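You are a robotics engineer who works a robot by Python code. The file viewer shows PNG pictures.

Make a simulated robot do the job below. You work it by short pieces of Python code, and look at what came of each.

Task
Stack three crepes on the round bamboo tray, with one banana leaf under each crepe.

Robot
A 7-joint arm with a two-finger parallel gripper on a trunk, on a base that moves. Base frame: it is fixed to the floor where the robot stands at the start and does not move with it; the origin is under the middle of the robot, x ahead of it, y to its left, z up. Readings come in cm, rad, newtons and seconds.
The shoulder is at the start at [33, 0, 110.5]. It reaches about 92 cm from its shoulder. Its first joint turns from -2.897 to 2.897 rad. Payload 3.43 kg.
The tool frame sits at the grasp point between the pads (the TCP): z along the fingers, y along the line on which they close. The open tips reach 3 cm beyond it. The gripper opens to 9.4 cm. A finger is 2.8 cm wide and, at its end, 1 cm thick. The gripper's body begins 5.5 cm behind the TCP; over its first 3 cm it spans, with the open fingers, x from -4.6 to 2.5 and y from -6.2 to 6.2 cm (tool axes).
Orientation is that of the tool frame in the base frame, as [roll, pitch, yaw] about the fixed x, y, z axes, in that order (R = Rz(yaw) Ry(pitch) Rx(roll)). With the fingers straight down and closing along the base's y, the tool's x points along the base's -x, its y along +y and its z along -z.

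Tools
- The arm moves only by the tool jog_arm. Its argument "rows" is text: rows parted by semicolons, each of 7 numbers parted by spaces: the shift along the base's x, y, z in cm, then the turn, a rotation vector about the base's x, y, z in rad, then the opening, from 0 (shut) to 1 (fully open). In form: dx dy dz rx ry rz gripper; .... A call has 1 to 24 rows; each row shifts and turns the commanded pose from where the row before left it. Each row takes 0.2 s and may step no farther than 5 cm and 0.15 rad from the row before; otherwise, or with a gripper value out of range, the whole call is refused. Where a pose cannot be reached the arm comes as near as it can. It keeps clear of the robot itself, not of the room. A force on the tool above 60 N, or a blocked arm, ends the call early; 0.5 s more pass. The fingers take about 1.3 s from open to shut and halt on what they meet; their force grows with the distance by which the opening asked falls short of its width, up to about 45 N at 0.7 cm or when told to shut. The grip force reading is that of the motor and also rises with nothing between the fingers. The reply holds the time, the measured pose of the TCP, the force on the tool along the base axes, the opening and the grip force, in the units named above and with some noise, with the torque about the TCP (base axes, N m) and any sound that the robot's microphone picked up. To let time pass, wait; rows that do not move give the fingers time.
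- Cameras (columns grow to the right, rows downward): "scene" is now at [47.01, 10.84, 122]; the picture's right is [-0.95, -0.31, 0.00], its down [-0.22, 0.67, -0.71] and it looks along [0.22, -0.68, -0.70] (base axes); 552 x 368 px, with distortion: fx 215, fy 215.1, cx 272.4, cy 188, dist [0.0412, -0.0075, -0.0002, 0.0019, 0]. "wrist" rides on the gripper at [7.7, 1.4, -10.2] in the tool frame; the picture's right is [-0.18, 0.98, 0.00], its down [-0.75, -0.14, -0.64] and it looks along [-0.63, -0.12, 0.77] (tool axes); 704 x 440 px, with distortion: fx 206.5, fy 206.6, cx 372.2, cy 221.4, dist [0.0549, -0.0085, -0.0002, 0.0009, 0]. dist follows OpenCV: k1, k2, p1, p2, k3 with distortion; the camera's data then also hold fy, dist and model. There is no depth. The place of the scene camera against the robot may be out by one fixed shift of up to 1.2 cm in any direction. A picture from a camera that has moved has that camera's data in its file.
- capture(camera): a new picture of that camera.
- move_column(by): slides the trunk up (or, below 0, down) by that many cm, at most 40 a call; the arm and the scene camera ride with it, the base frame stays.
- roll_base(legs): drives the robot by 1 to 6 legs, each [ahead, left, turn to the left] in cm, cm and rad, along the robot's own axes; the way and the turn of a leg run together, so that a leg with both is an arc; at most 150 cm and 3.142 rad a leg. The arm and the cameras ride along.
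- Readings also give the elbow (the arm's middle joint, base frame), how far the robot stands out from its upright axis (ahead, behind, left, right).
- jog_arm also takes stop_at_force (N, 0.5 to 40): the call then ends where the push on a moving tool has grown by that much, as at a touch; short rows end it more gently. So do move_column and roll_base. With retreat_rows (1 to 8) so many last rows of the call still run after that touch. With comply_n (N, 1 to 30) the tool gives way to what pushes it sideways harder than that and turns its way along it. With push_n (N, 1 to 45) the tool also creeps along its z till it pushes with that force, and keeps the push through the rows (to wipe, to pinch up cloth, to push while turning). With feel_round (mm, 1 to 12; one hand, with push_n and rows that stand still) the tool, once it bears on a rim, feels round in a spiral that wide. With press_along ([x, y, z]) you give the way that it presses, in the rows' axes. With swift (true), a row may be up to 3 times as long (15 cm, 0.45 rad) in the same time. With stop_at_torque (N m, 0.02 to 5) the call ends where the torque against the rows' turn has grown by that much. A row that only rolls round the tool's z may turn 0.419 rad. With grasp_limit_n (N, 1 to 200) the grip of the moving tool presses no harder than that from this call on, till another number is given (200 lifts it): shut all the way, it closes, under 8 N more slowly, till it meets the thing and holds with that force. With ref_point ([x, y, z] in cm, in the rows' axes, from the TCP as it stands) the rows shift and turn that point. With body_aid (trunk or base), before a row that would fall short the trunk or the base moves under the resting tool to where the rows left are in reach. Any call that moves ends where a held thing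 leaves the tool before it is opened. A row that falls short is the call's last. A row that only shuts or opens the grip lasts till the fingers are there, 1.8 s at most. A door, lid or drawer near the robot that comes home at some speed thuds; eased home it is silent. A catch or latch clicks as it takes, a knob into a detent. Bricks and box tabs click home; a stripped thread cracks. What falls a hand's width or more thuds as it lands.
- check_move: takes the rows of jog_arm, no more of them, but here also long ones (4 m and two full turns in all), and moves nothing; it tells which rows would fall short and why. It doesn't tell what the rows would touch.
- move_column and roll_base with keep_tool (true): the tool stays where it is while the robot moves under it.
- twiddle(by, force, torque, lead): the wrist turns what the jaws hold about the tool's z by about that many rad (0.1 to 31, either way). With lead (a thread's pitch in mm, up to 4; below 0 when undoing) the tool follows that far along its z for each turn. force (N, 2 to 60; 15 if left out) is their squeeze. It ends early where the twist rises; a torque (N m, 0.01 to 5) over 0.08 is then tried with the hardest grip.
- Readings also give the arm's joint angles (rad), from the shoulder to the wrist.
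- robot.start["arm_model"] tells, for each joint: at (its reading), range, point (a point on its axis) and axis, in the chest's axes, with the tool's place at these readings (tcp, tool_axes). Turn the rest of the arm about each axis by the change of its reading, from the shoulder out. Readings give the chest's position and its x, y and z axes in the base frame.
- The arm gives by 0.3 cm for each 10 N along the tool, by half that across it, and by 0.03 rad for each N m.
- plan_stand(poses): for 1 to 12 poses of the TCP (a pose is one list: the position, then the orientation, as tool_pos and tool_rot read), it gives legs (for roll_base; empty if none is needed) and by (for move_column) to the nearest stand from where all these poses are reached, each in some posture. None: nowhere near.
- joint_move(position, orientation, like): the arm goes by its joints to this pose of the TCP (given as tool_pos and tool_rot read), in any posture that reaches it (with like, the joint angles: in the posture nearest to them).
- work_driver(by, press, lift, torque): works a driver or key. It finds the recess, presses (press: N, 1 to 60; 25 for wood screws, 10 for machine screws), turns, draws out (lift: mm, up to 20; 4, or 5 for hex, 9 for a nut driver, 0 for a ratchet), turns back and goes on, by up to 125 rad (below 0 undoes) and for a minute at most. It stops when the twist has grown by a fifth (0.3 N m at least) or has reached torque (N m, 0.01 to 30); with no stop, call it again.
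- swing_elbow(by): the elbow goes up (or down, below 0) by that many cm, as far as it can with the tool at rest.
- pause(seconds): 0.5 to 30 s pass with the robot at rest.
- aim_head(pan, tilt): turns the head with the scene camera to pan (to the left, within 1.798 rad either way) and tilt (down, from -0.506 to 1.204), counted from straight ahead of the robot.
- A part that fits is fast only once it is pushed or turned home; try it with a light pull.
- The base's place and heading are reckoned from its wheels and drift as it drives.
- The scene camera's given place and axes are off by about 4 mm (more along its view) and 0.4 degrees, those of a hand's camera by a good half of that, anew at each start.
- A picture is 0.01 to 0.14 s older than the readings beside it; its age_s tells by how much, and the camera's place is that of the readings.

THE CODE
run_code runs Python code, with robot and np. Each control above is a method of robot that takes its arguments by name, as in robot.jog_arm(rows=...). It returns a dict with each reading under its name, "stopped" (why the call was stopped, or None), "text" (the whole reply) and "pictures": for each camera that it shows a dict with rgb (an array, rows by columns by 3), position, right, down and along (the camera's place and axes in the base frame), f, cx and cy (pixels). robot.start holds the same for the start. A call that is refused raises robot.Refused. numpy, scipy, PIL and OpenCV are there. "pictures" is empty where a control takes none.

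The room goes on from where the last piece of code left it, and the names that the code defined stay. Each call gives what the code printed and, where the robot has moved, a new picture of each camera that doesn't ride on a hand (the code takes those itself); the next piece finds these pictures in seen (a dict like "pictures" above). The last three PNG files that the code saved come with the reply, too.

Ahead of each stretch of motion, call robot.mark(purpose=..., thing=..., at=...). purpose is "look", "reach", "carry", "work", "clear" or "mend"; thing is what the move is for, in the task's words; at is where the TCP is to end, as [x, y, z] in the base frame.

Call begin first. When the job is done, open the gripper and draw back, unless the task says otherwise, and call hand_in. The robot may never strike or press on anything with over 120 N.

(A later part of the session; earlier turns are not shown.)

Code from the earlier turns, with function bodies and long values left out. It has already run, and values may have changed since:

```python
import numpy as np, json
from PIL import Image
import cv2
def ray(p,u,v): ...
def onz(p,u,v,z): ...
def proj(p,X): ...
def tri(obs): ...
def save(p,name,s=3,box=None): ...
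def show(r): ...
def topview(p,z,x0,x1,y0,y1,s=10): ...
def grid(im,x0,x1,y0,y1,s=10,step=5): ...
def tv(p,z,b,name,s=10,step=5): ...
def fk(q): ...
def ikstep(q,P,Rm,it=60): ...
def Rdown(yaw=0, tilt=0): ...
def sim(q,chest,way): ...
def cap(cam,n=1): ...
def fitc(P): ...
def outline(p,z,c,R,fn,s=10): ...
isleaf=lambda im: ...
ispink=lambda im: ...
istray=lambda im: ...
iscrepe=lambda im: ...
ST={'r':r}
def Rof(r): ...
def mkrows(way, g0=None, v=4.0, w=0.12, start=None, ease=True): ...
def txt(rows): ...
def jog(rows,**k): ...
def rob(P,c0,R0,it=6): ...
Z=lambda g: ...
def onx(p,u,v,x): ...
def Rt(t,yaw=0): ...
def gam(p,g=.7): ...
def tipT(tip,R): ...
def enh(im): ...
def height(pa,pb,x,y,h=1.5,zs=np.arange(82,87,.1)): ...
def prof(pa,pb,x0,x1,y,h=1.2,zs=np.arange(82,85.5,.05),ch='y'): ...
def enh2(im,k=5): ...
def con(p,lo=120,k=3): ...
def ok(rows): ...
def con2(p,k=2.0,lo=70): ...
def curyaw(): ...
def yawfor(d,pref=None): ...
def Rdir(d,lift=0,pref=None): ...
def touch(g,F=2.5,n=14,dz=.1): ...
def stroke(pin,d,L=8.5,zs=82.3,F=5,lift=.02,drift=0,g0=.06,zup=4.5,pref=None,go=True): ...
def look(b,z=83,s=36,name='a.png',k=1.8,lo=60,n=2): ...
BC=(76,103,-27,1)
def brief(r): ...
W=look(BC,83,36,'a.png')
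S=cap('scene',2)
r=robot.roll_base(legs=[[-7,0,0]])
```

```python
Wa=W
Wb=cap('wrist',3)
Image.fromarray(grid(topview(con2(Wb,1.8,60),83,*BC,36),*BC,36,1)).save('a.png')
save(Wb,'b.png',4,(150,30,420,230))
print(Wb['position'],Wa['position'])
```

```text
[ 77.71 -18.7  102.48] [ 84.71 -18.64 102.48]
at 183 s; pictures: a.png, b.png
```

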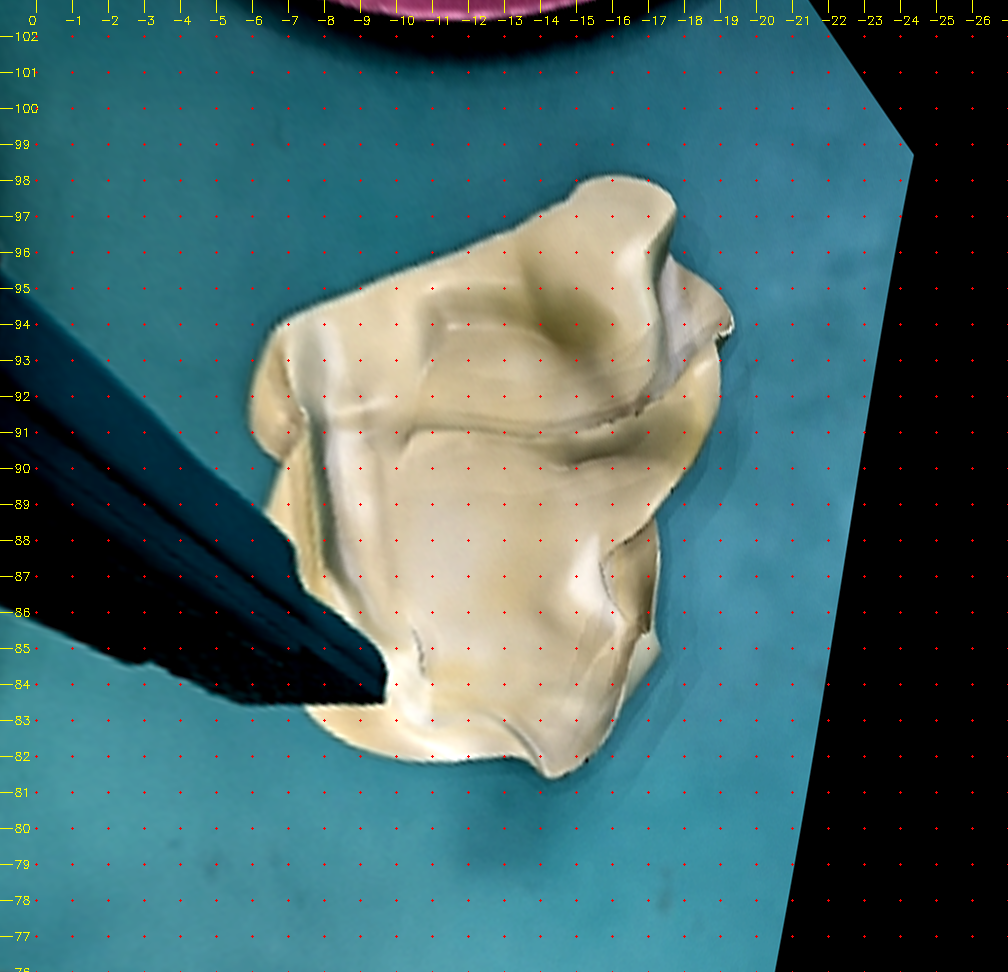

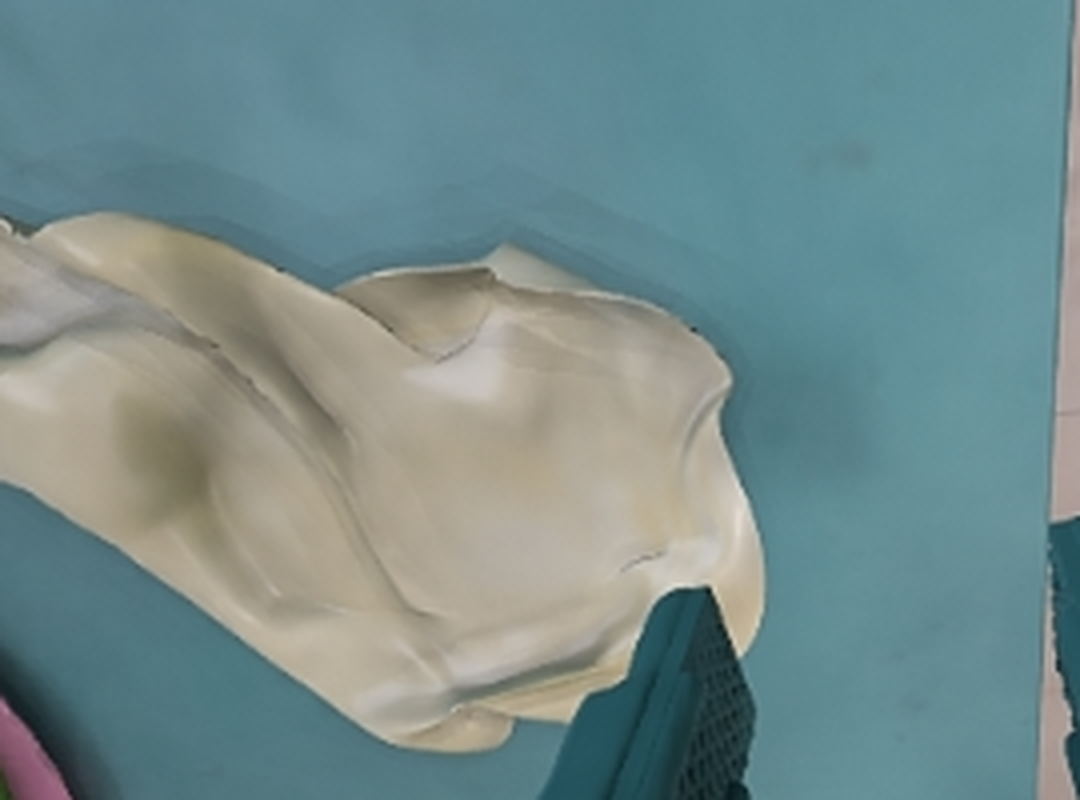

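```python
robot.mark(purpose='mend',thing='crumpled crepe',at=[87,-16,85.3])
r=stroke((87.3,-11.0),(-0.1,-1),L=8.5,pref=0)
if r:
    p=r['tool_pos'];jog(mkrows([((p[0],p[1],p[2]+2.5),None,None),((p[0]+1,p[1]+1,p[2]+6.5),None,None)],v=2.5))
    W=look(BC);save(W,'b.png',1.6)
```

```text
t 188.5 [87.31, -12.06, 86.71] [-3.123, -0.004, 3.047] F [-0.5, 0.3, -0.4] T [0.03, 0.0] op 0.64 gf 0.1 elb z 106.69 
t 189.1 [87.24, -12.02, 85.99] [-3.123, -0.003, 3.047] F [-0.3, -0.6, 0.2] T [0.01, -0.02] op 0.64 gf 0.0 elb z 106.67 
t 191.7 [87.36, -11.99, 85.07] [-3.123, -0.003, 3.047] F [0.5, -0.2, 1.7] T [0.03, 0.01] op 0.64 gf 0.0 elb z 106.25 STOP stopped in row 10: the force on the tool changed b
t 195.8 [86.9, -16.06, 85.25] [-3.122, 0.005, 3.046] F [-1.8, 0.7, 5.3] T [0.04, -0.01] op 9.01 gf 0.1 elb z 107.56 
t 197.2 [87.55, -15.01, 91.46] [-3.12, 0.003, 3.046] F [0.1, -0.4, 0.3] T [-0.01, -0.01] op 9.05 gf 0.0 elb z 109.09
at 197 s; pictures: scene, a.png, b.png
```

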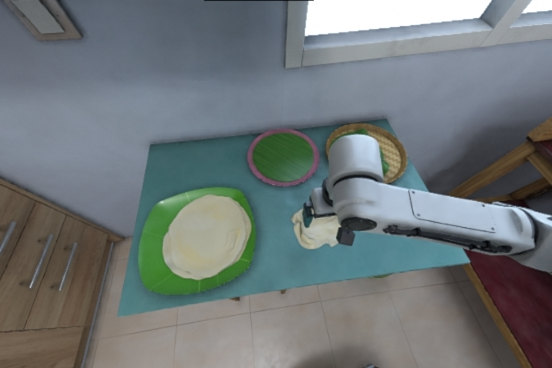

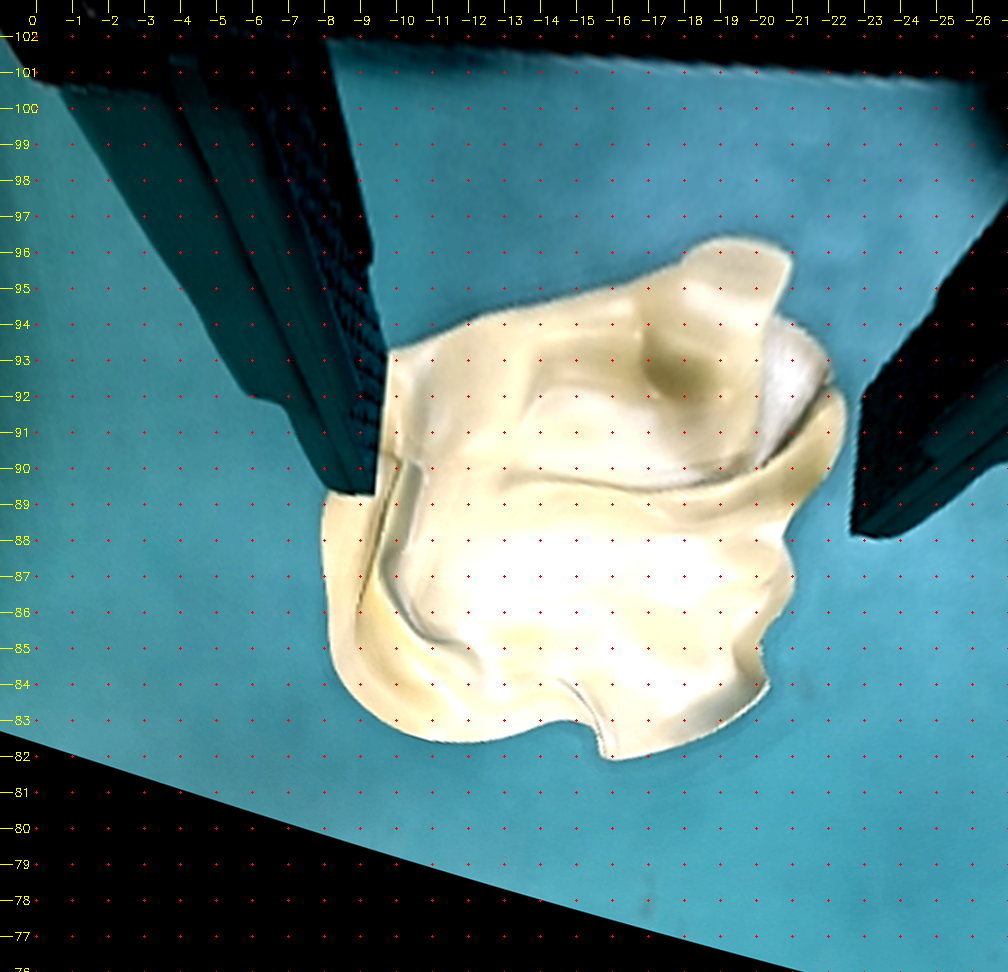

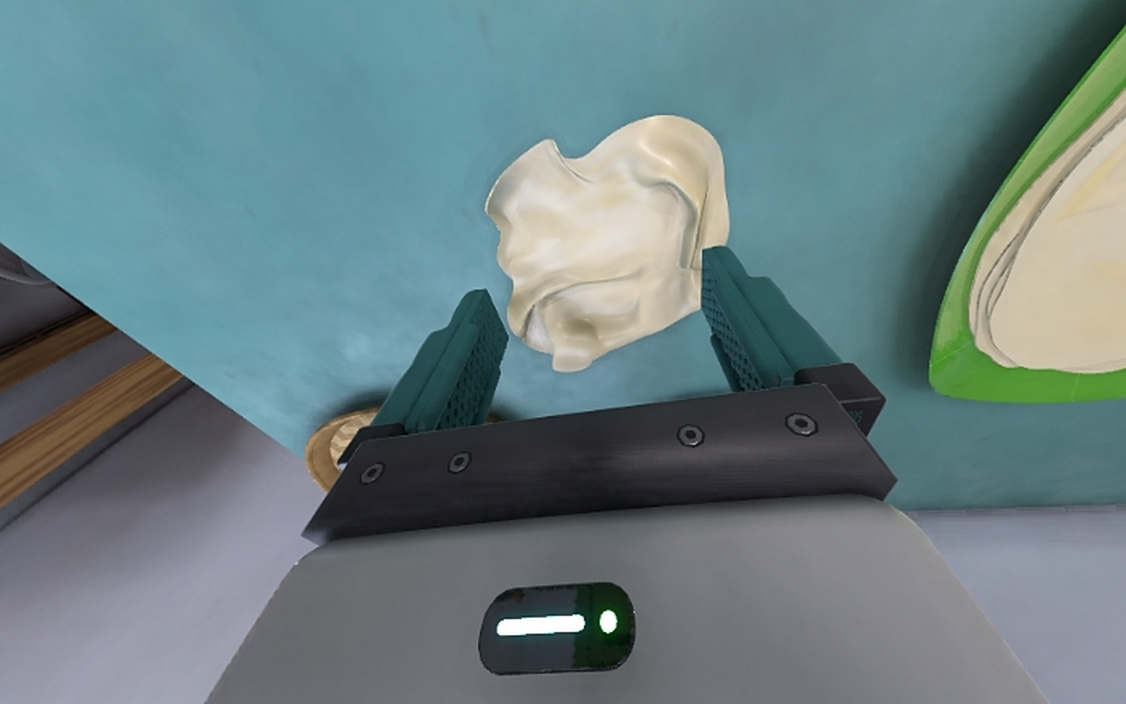

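```python
W=cap('wrist',6)
p=dict(W);p['rgb']=W['rgb']
save(con2(W,1.8,60),'a.png',8,(570,60,704,260))
save(W,'b.png',6,(290,60,470,240))
S=cap('scene',6);save(con2(S,1.6,50),'c.png',8,(135,180,265,300))
```

```text
at 197 s; pictures: a.png, b.png, c.png
```

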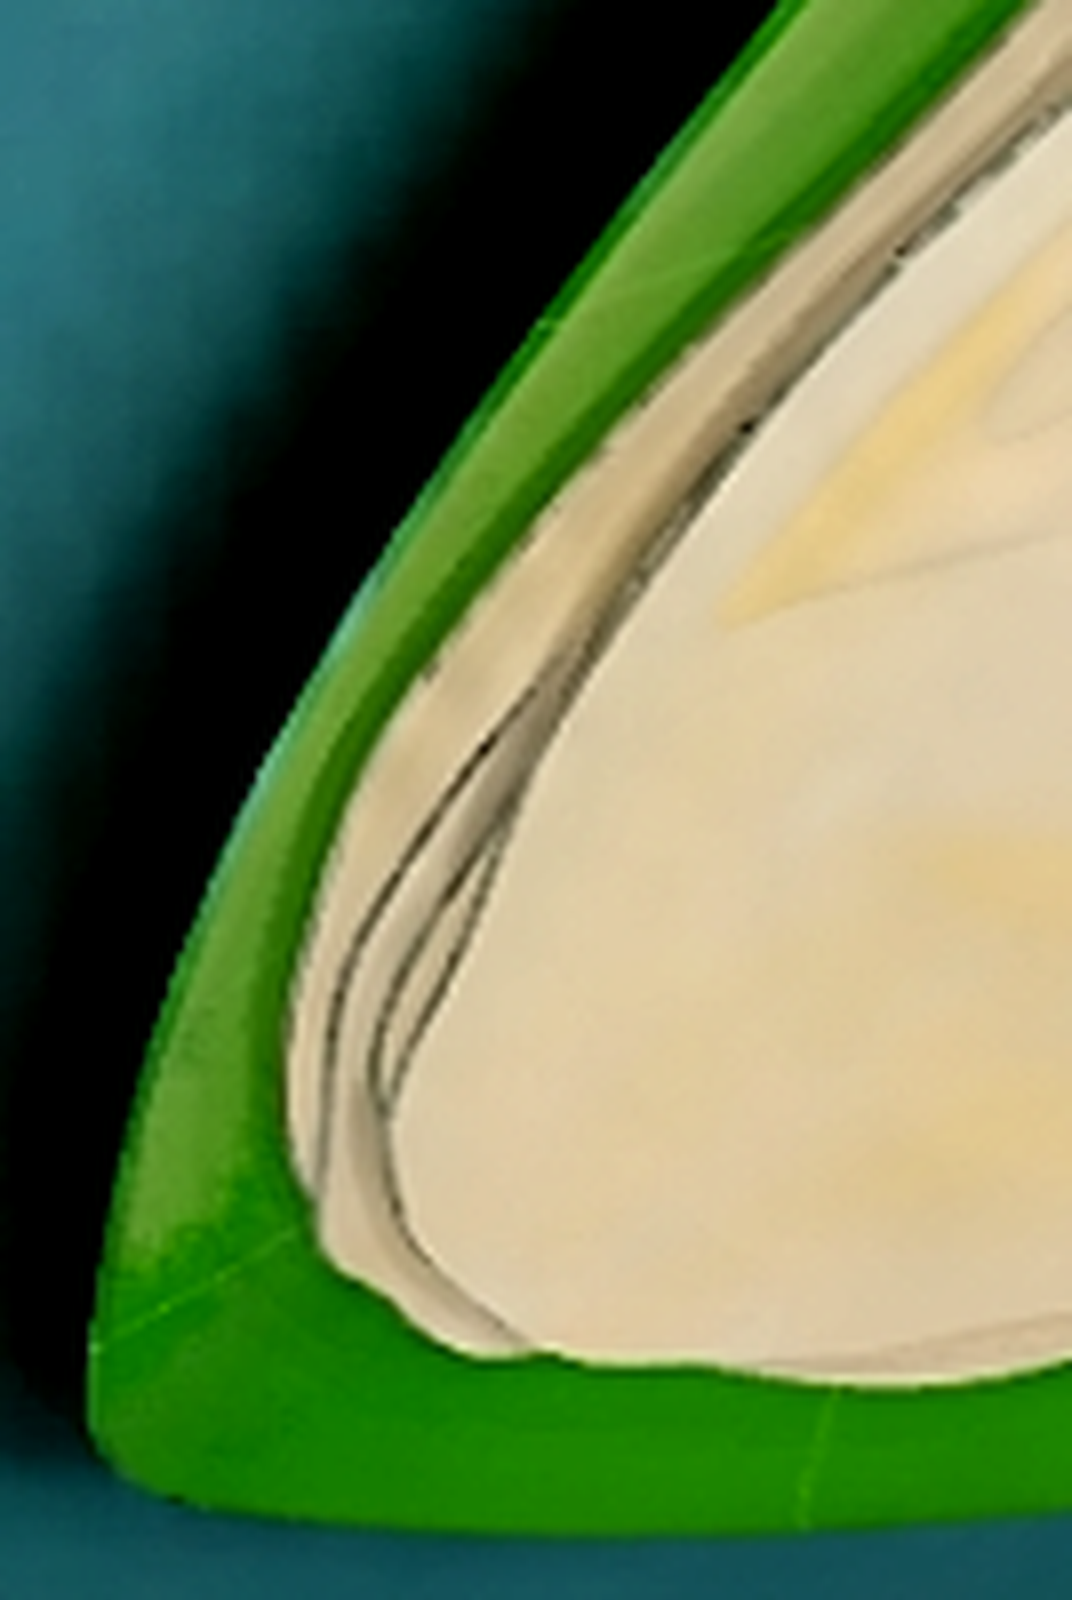

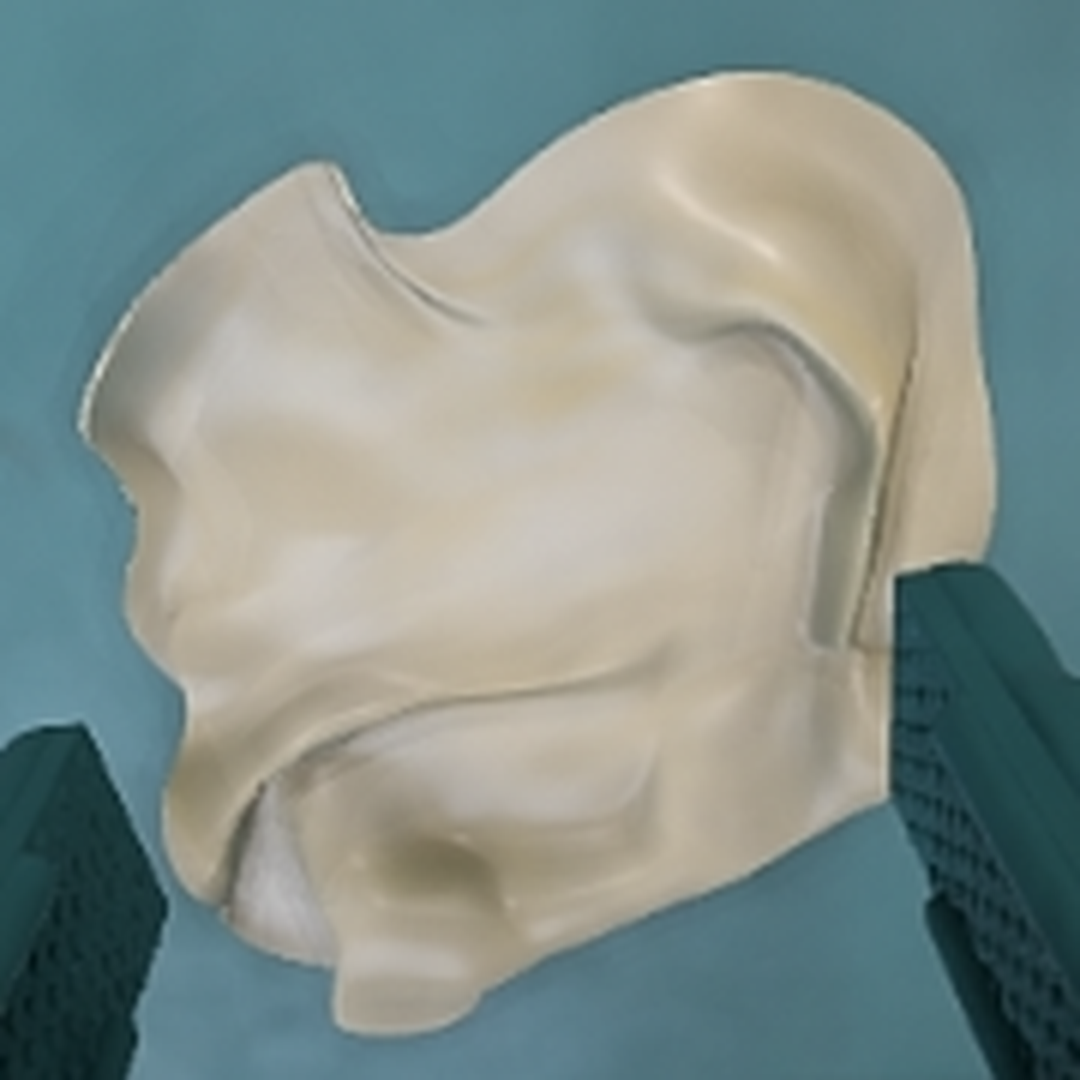

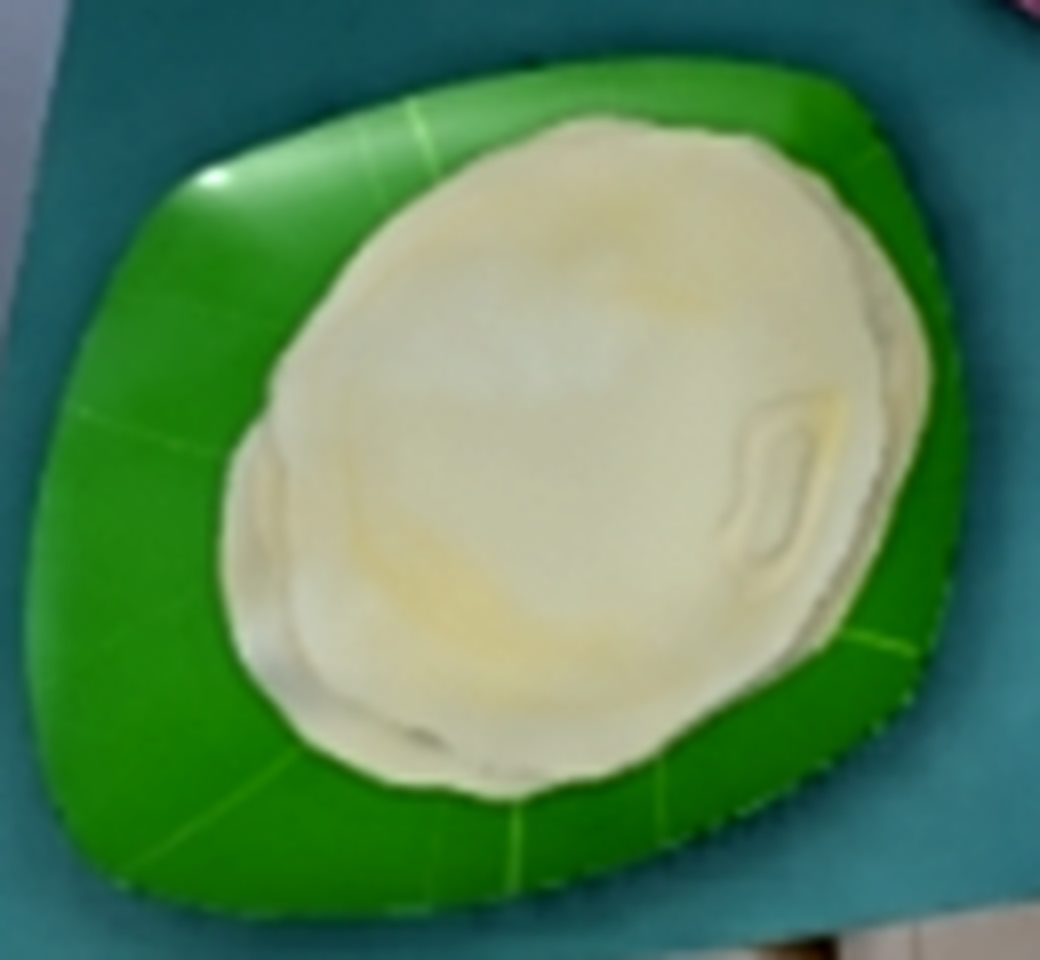

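```python
def above(c,d,w0,z=87.6,lift=0,pref=None,zup=None,v=2.4):
    R=Rdir(d,lift,pref);here=np.array(ST['r']['tool_pos']);g=w0/9.4
    way=[((c[0],c[1],z+1.5),R,g),((c[0],c[1],z),R,g)]
    if zup: way=[((here[0],here[1],zup),None,None),((c[0],c[1],zup),R,g),((c[0],c[1],z),R,g)]
    rows=mkrows(way,v=v,w=.13)
    if ok(rows): return jog(rows)
def tips(r=None):
    r=r or ST['r'];R=Rof(r);p=np.array(r['tool_pos']);w=r['opening']/2
    return [[p+R@np.array([a,s*b,3]) for a,b in((-1.4,w),(1.4,w),(1.4,w+1),(-1.4,w+1))] for s in(1,-1)]
def looktips(b,z=82.5,s=50,name='a.png',k=1.3,lo=60):
    W=cap('wrist',3);im=np.ascontiguousarray(grid(topview(con2(W,k,lo),z,*b,s),*b,s,1))
    for f in tips():
        cv2.polylines(im,[np.array([[(b[3]-q[1])*s,(b[1]-q[0])*s] for q in f]).astype('i4')],True,(0,0,255),1)
    Image.fromarray(im).save(name);return W
W0=W
robot.mark(purpose='mend',thing='crumpled crepe',at=[88.3,-10.5,85.2])
above((88.3,-10.5),(0.17,1),2.8,z=88.2,pref=0)
W1=looktips((80,98,-22,-2))
save(W1,'b.png',4,(240,60,520,280))
```

```text
t 198.5 [88.57, -10.52, 88.35] [3.141, -0.002, 2.974] F [-0.8, 0.1, 0.3] T [0.0, 0.02] op 2.75 gf 0.1 elb z 108.01
at 198 s; pictures: scene, a.png, b.png
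```

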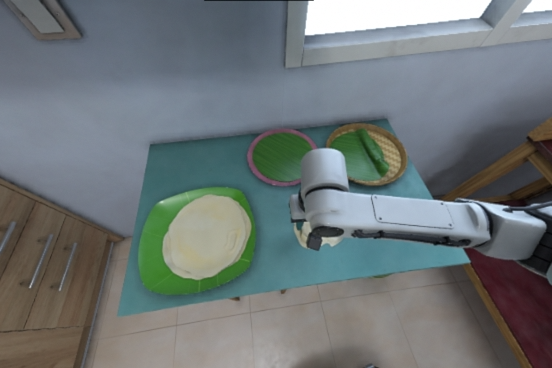

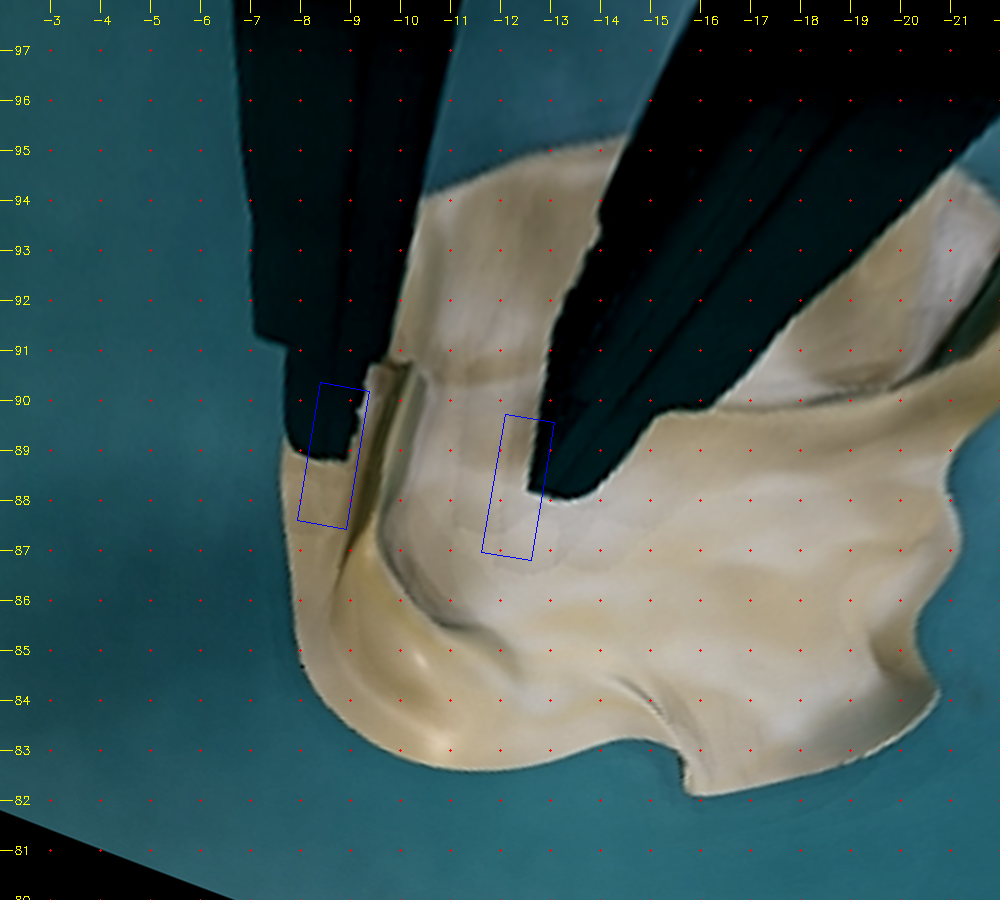

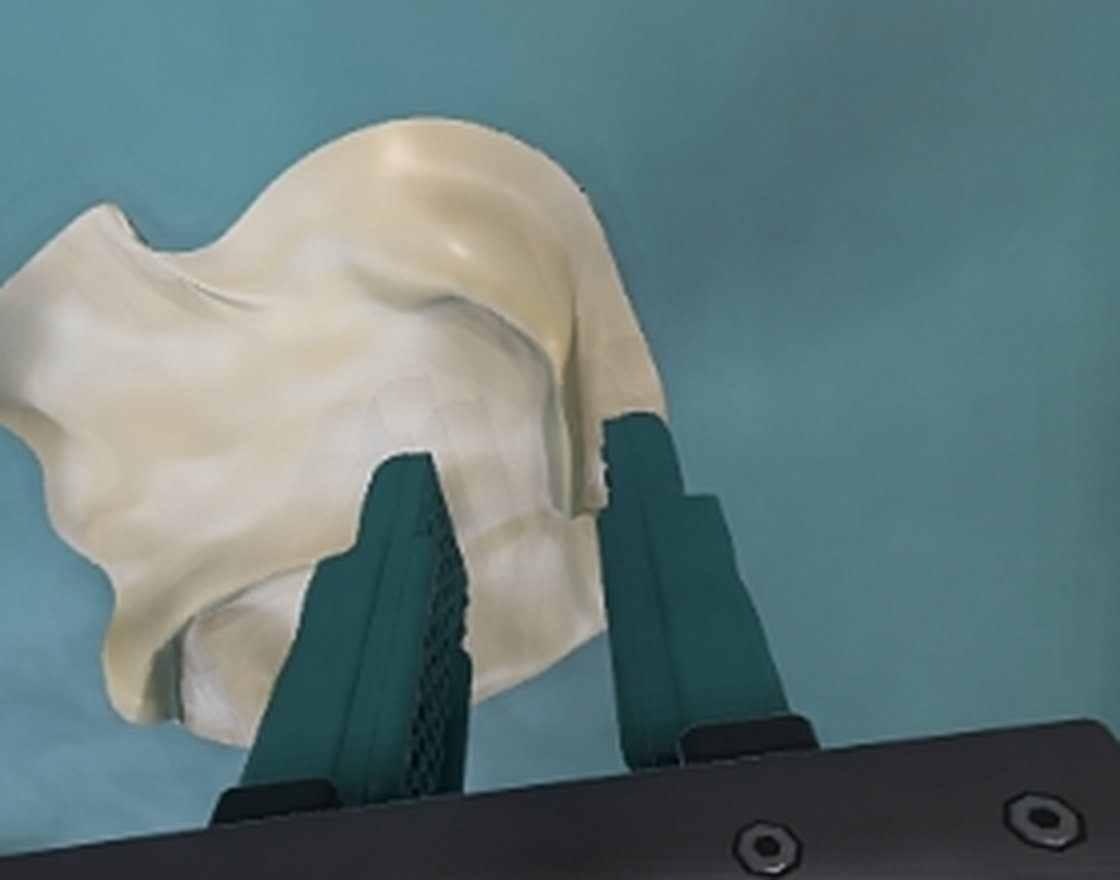

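```python
def spread(w1,F=6,shift=(0,0),zs=85.9,dxy=(0,0),rate=.065,then=None):
    g0=ST['g'];p=np.array(ST['r']['tool_pos'])
    if p[2]>zs+.2: jog(mkrows([((p[0]+dxy[0],p[1]+dxy[1],zs),None,None)],v=1.2))
    touch(g0)
    g1=w1/9.4;n=max(1,int(np.ceil(abs(g1-g0)/rate)));sh=np.r_[shift,0]/n
    rows=[Z(g0)]*2+[np.r_[sh*(i>0),0,0,0,min(g0+(g1-g0)*(i+1)/n,g1)] for i in range(n+1)]
    if then is not None:
        m=int(np.ceil(np.hypot(*then)/.8));rows+=[np.r_[then[0]/m,then[1]/m,0,0,0,0,g1]]*m
    return jog(rows+[Z(g1)],push_n=F)
spread(8.6,F=6,dxy=(-.4,.15))
W2=cap('wrist',3);save(W2,'b.png',3,(200,20,560,300))
```

```text
t 199.8 [88.32, -10.44, 85.81] [3.141, -0.002, 2.972] F [-0.3, 0.5, 0.3] T [0.01, 0.01] op 2.75 gf 0.1 elb z 107.39 
t 202.2 [88.41, -10.48, 85.22] [3.141, -0.002, 2.972] F [0.1, 0.1, 0.7] T [0.03, 0.01] op 2.75 gf 0.1 elb z 107.01 STOP stopped in row 10: the force on the tool changed b
t 205.6 [88.33, -10.33, 85.14] [-3.134, -0.002, 2.972] F [-0.7, 1.6, 6.0] T [-0.21, 0.01] op 8.53 gf 0.1 elb z 106.81 
   > mean force: [-0.27, 0.72, 5.48]
at 206 s; pictures: scene, b.png
```

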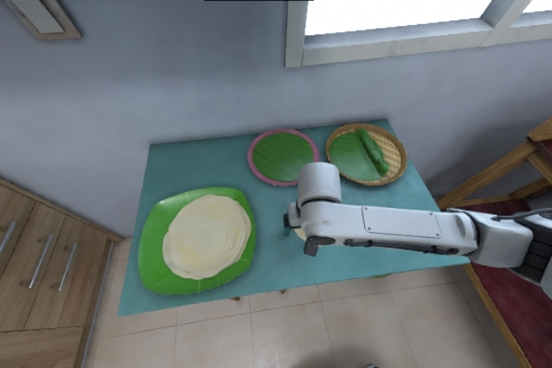

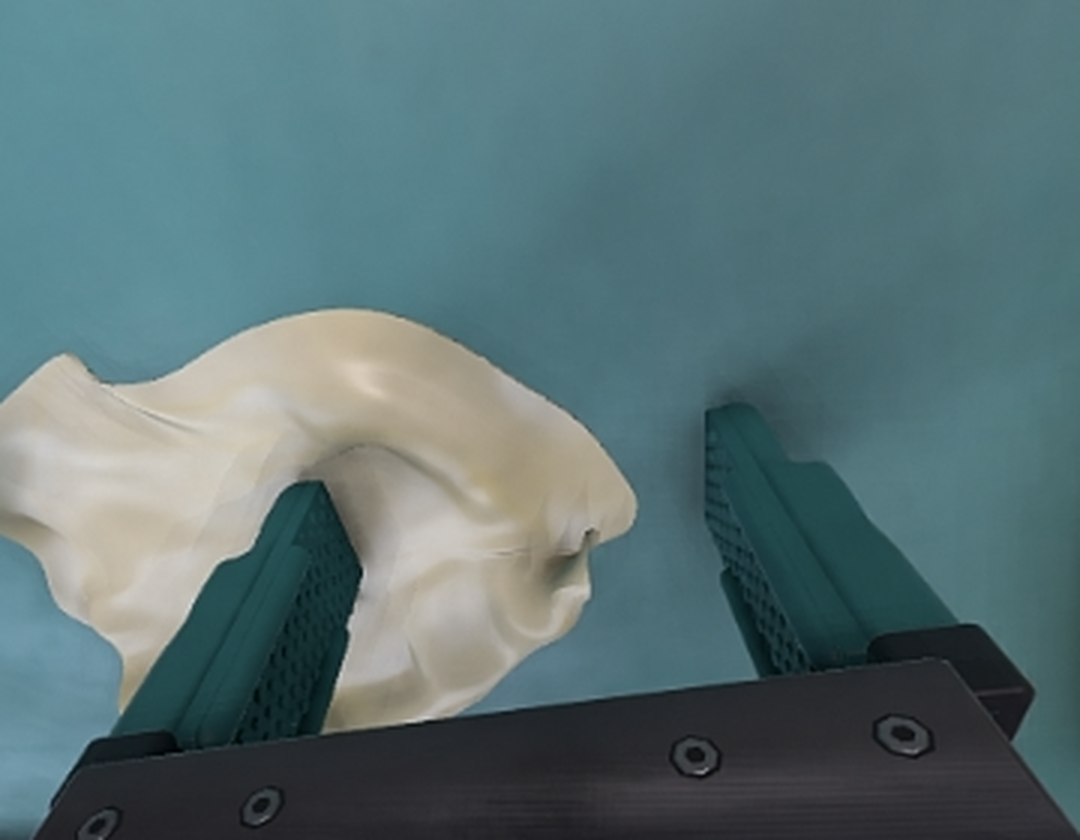

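```python
robot.mark(purpose='mend',thing='crumpled crepe',at=[89,-16,91.5])
p=ST['r']['tool_pos']
rows=mkrows([((p[0],p[1],p[2]+2.8),None,None),((89,-15,91.5),Rdown(np.pi/2-.2),.6)],v=2.5,w=.14)
if ok(rows): jog(rows)
W=look((76,103,-29,-1),82.8,36,k=1.4);save(W,'b.png',4,(220,30,520,280))
```

```text
t 210.9 [89.07, -15.1, 91.24] [3.137, -0.002, -1.771] F [-0.5, 0.6, -0.5] T [0.01, 0.0] op 5.59 gf 0.1 elb z 120.43
at 211 s; pictures: scene, a.png, b.png
```

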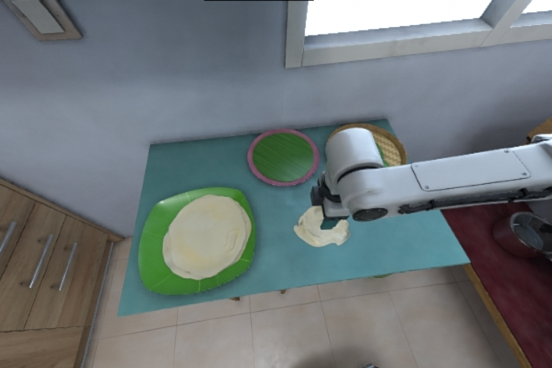

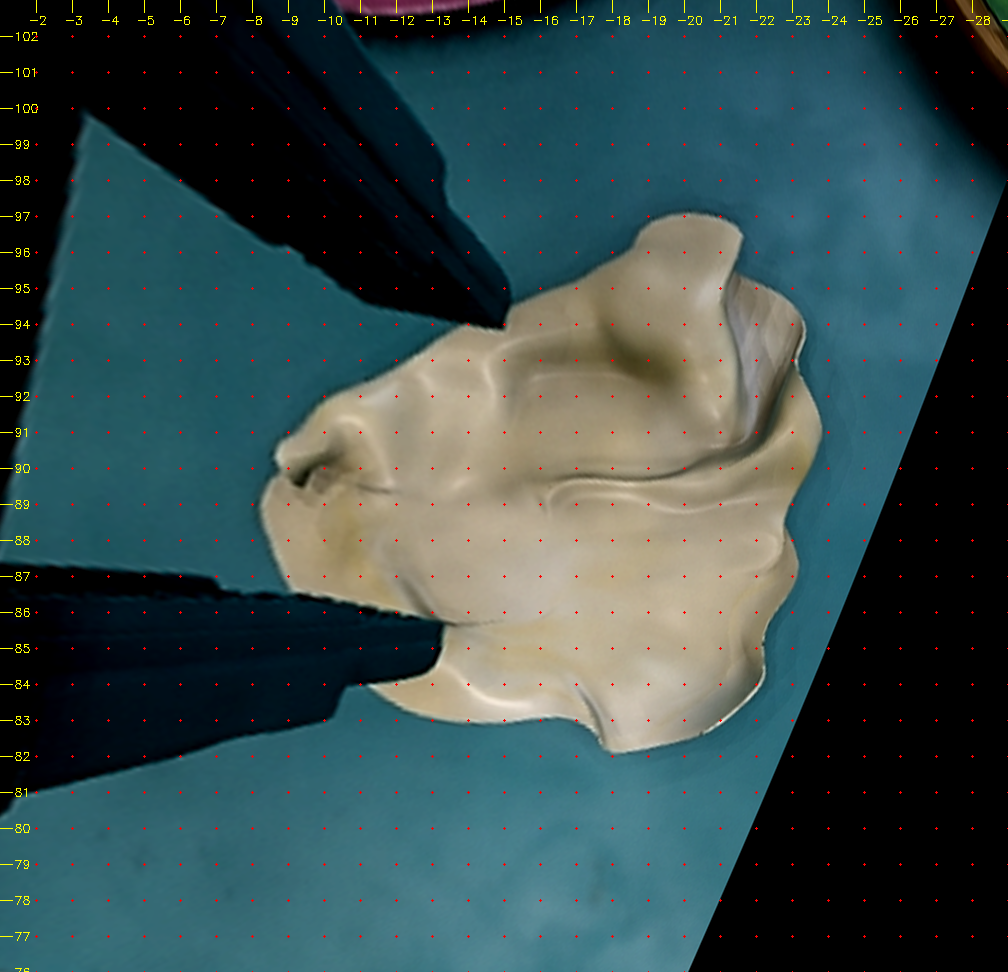

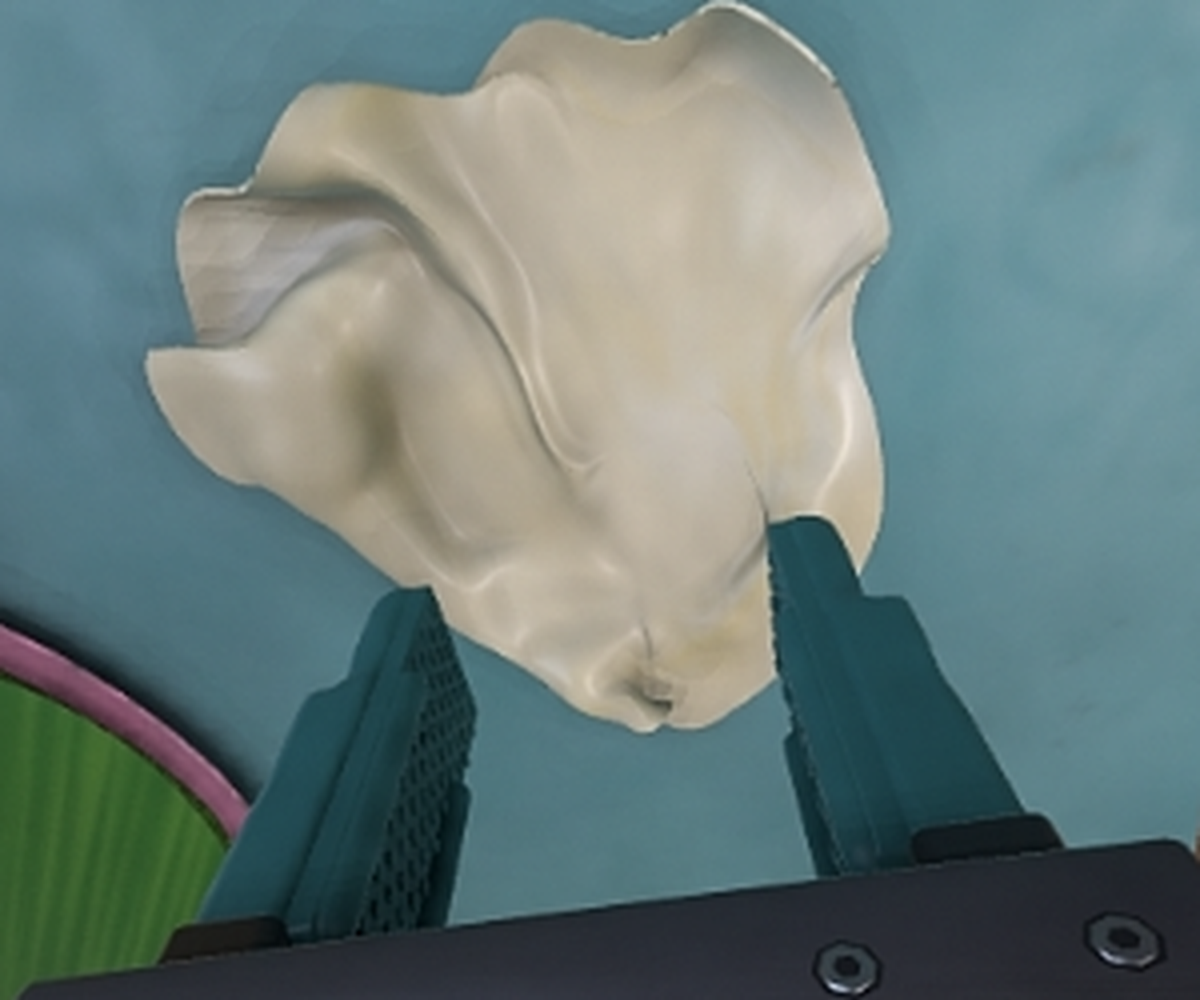

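```python
robot.mark(purpose='mend',thing='crumpled crepe',at=[85,-18,85.2])
above((89.6,-18.4),(-1,.2),2.8,z=85.9)
spread(9.0,F=6,shift=(-3.0,.5),then=(-1.5,.2))
p=ST['r']['tool_pos']
rows=mkrows([((p[0],p[1],p[2]+2.8),None,None),((p[0]+2,p[1]+3,91.5),None,None)],v=2.5,w=.14)
if ok(rows): jog(rows)
W=look((73,100,-29,-1),82.8,36,k=1.4);save(W,'b.png',4,(220,10,520,260))
```

```text
t 212.3 [89.52, -18.28, 85.94] [3.133, -0.005, -1.771] F [0.0, 0.5, 0.4] T [0.03, 0.02] op 2.81 gf 0.1 elb z 118.09 
t 214.7 [89.52, -18.5, 85.24] [3.136, -0.004, -1.77] F [0.3, -0.5, 1.1] T [0.01, -0.04] op 2.81 gf 0.1 elb z 117.58 STOP stopped in row 9: the force on the tool changed by
t 218.6 [85.24, -17.72, 85.11] [-3.14, 0.001, -1.771] F [2.1, 0.1, 5.1] T [0.01, -0.03] op 8.99 gf 0.1 elb z 117.03 
t 220.2 [86.95, -14.6, 91.18] [3.139, 0.002, -1.769] F [0.5, 0.5, 0.5] T [0.02, -0.01] op 9.02 gf 0.0 elb z 119.5
at 220 s; pictures: scene, a.png, b.png
```

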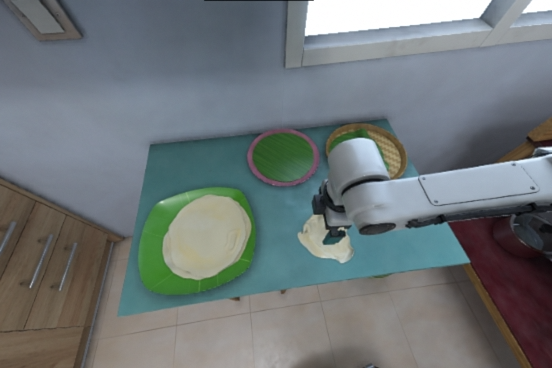

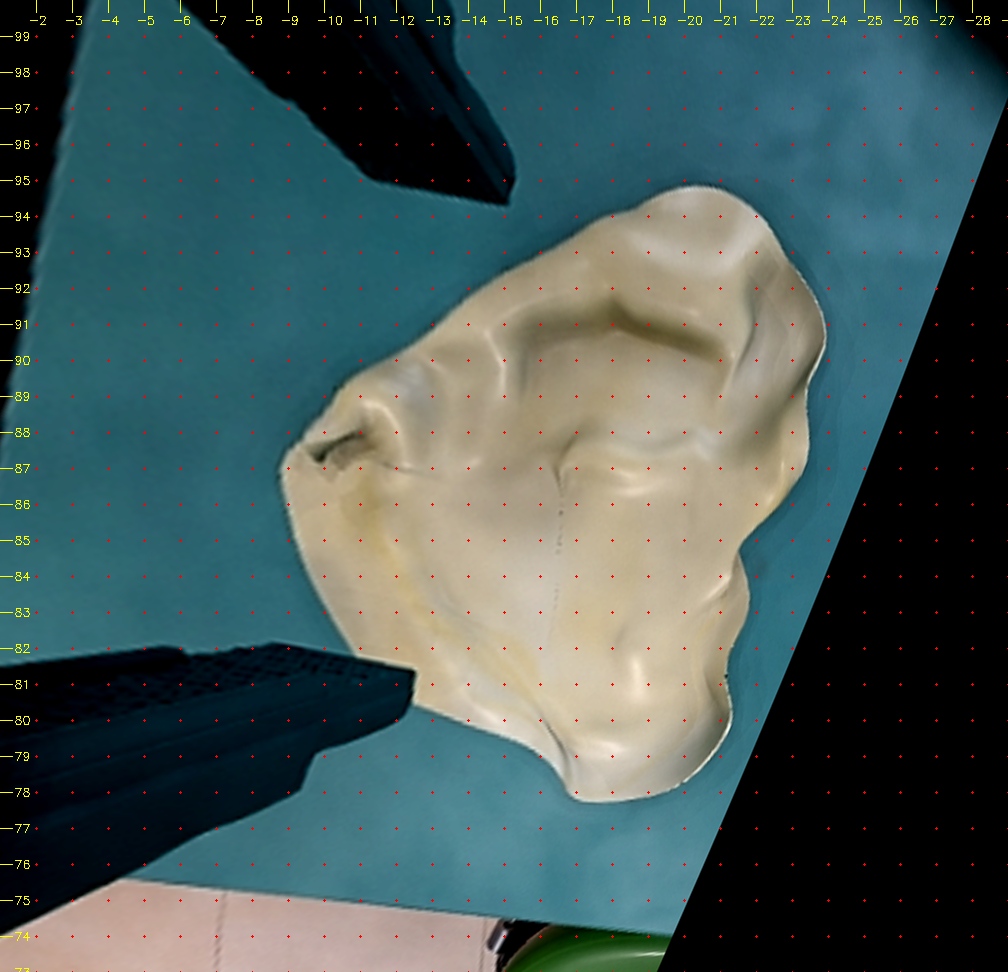

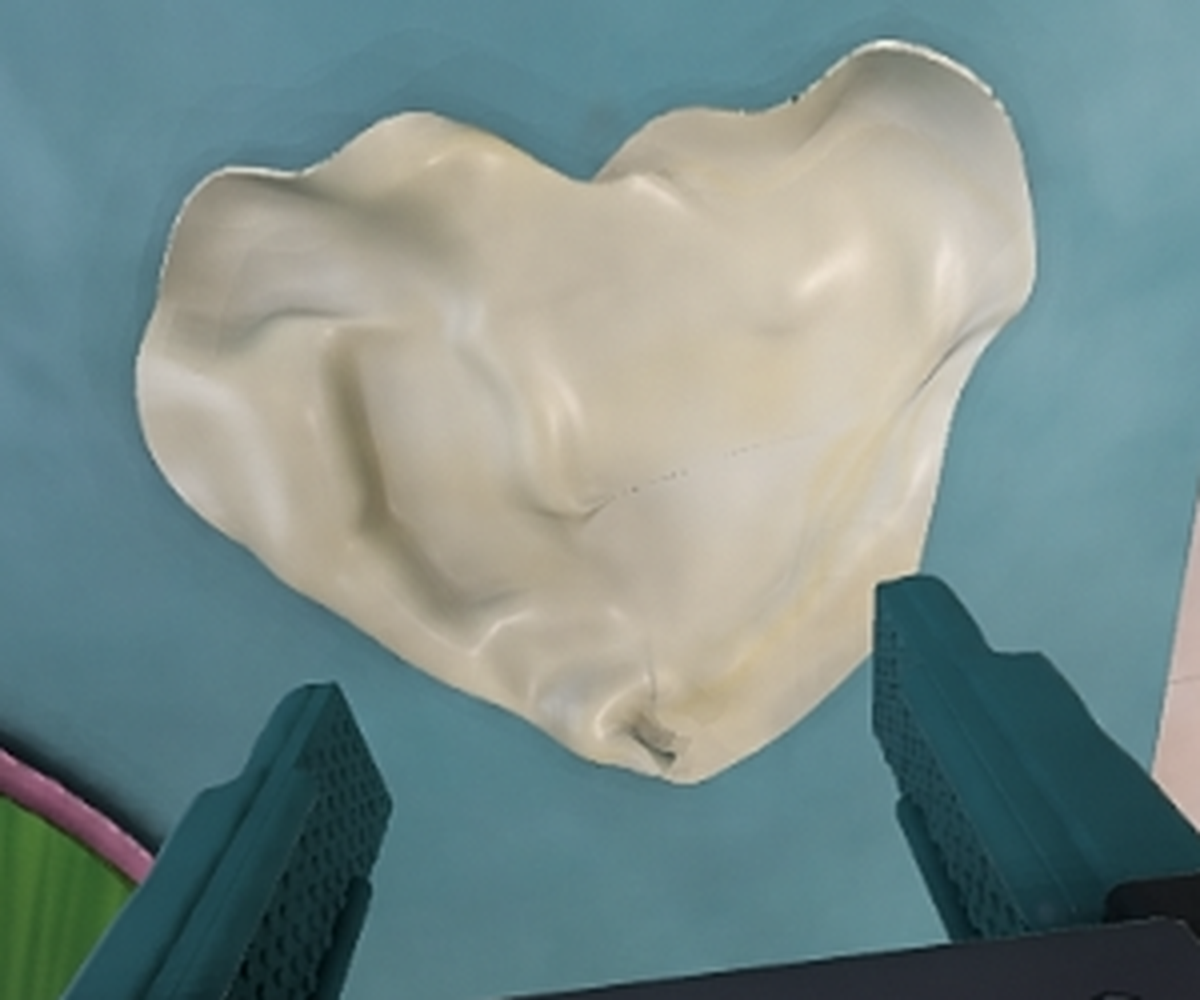

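```python
robot.mark(purpose='mend',thing='crumpled crepe',at=[84.3,-19.7,85.2])
above((84.0,-19.6),(0.05,1),2.6,z=87.6,pref=0,v=2.2)
W1=looktips((76,94,-28,-8));save(W1,'b.png',4,(240,60,520,280))
```

```text
t 224.6 [84.06, -19.67, 87.66] [3.135, -0.001, 3.094] F [-0.5, 0.4, 0.9] T [0.02, 0.03] op 2.69 gf 0.1 elb z 109.76
at 225 s; pictures: scene, a.png, b.png
```

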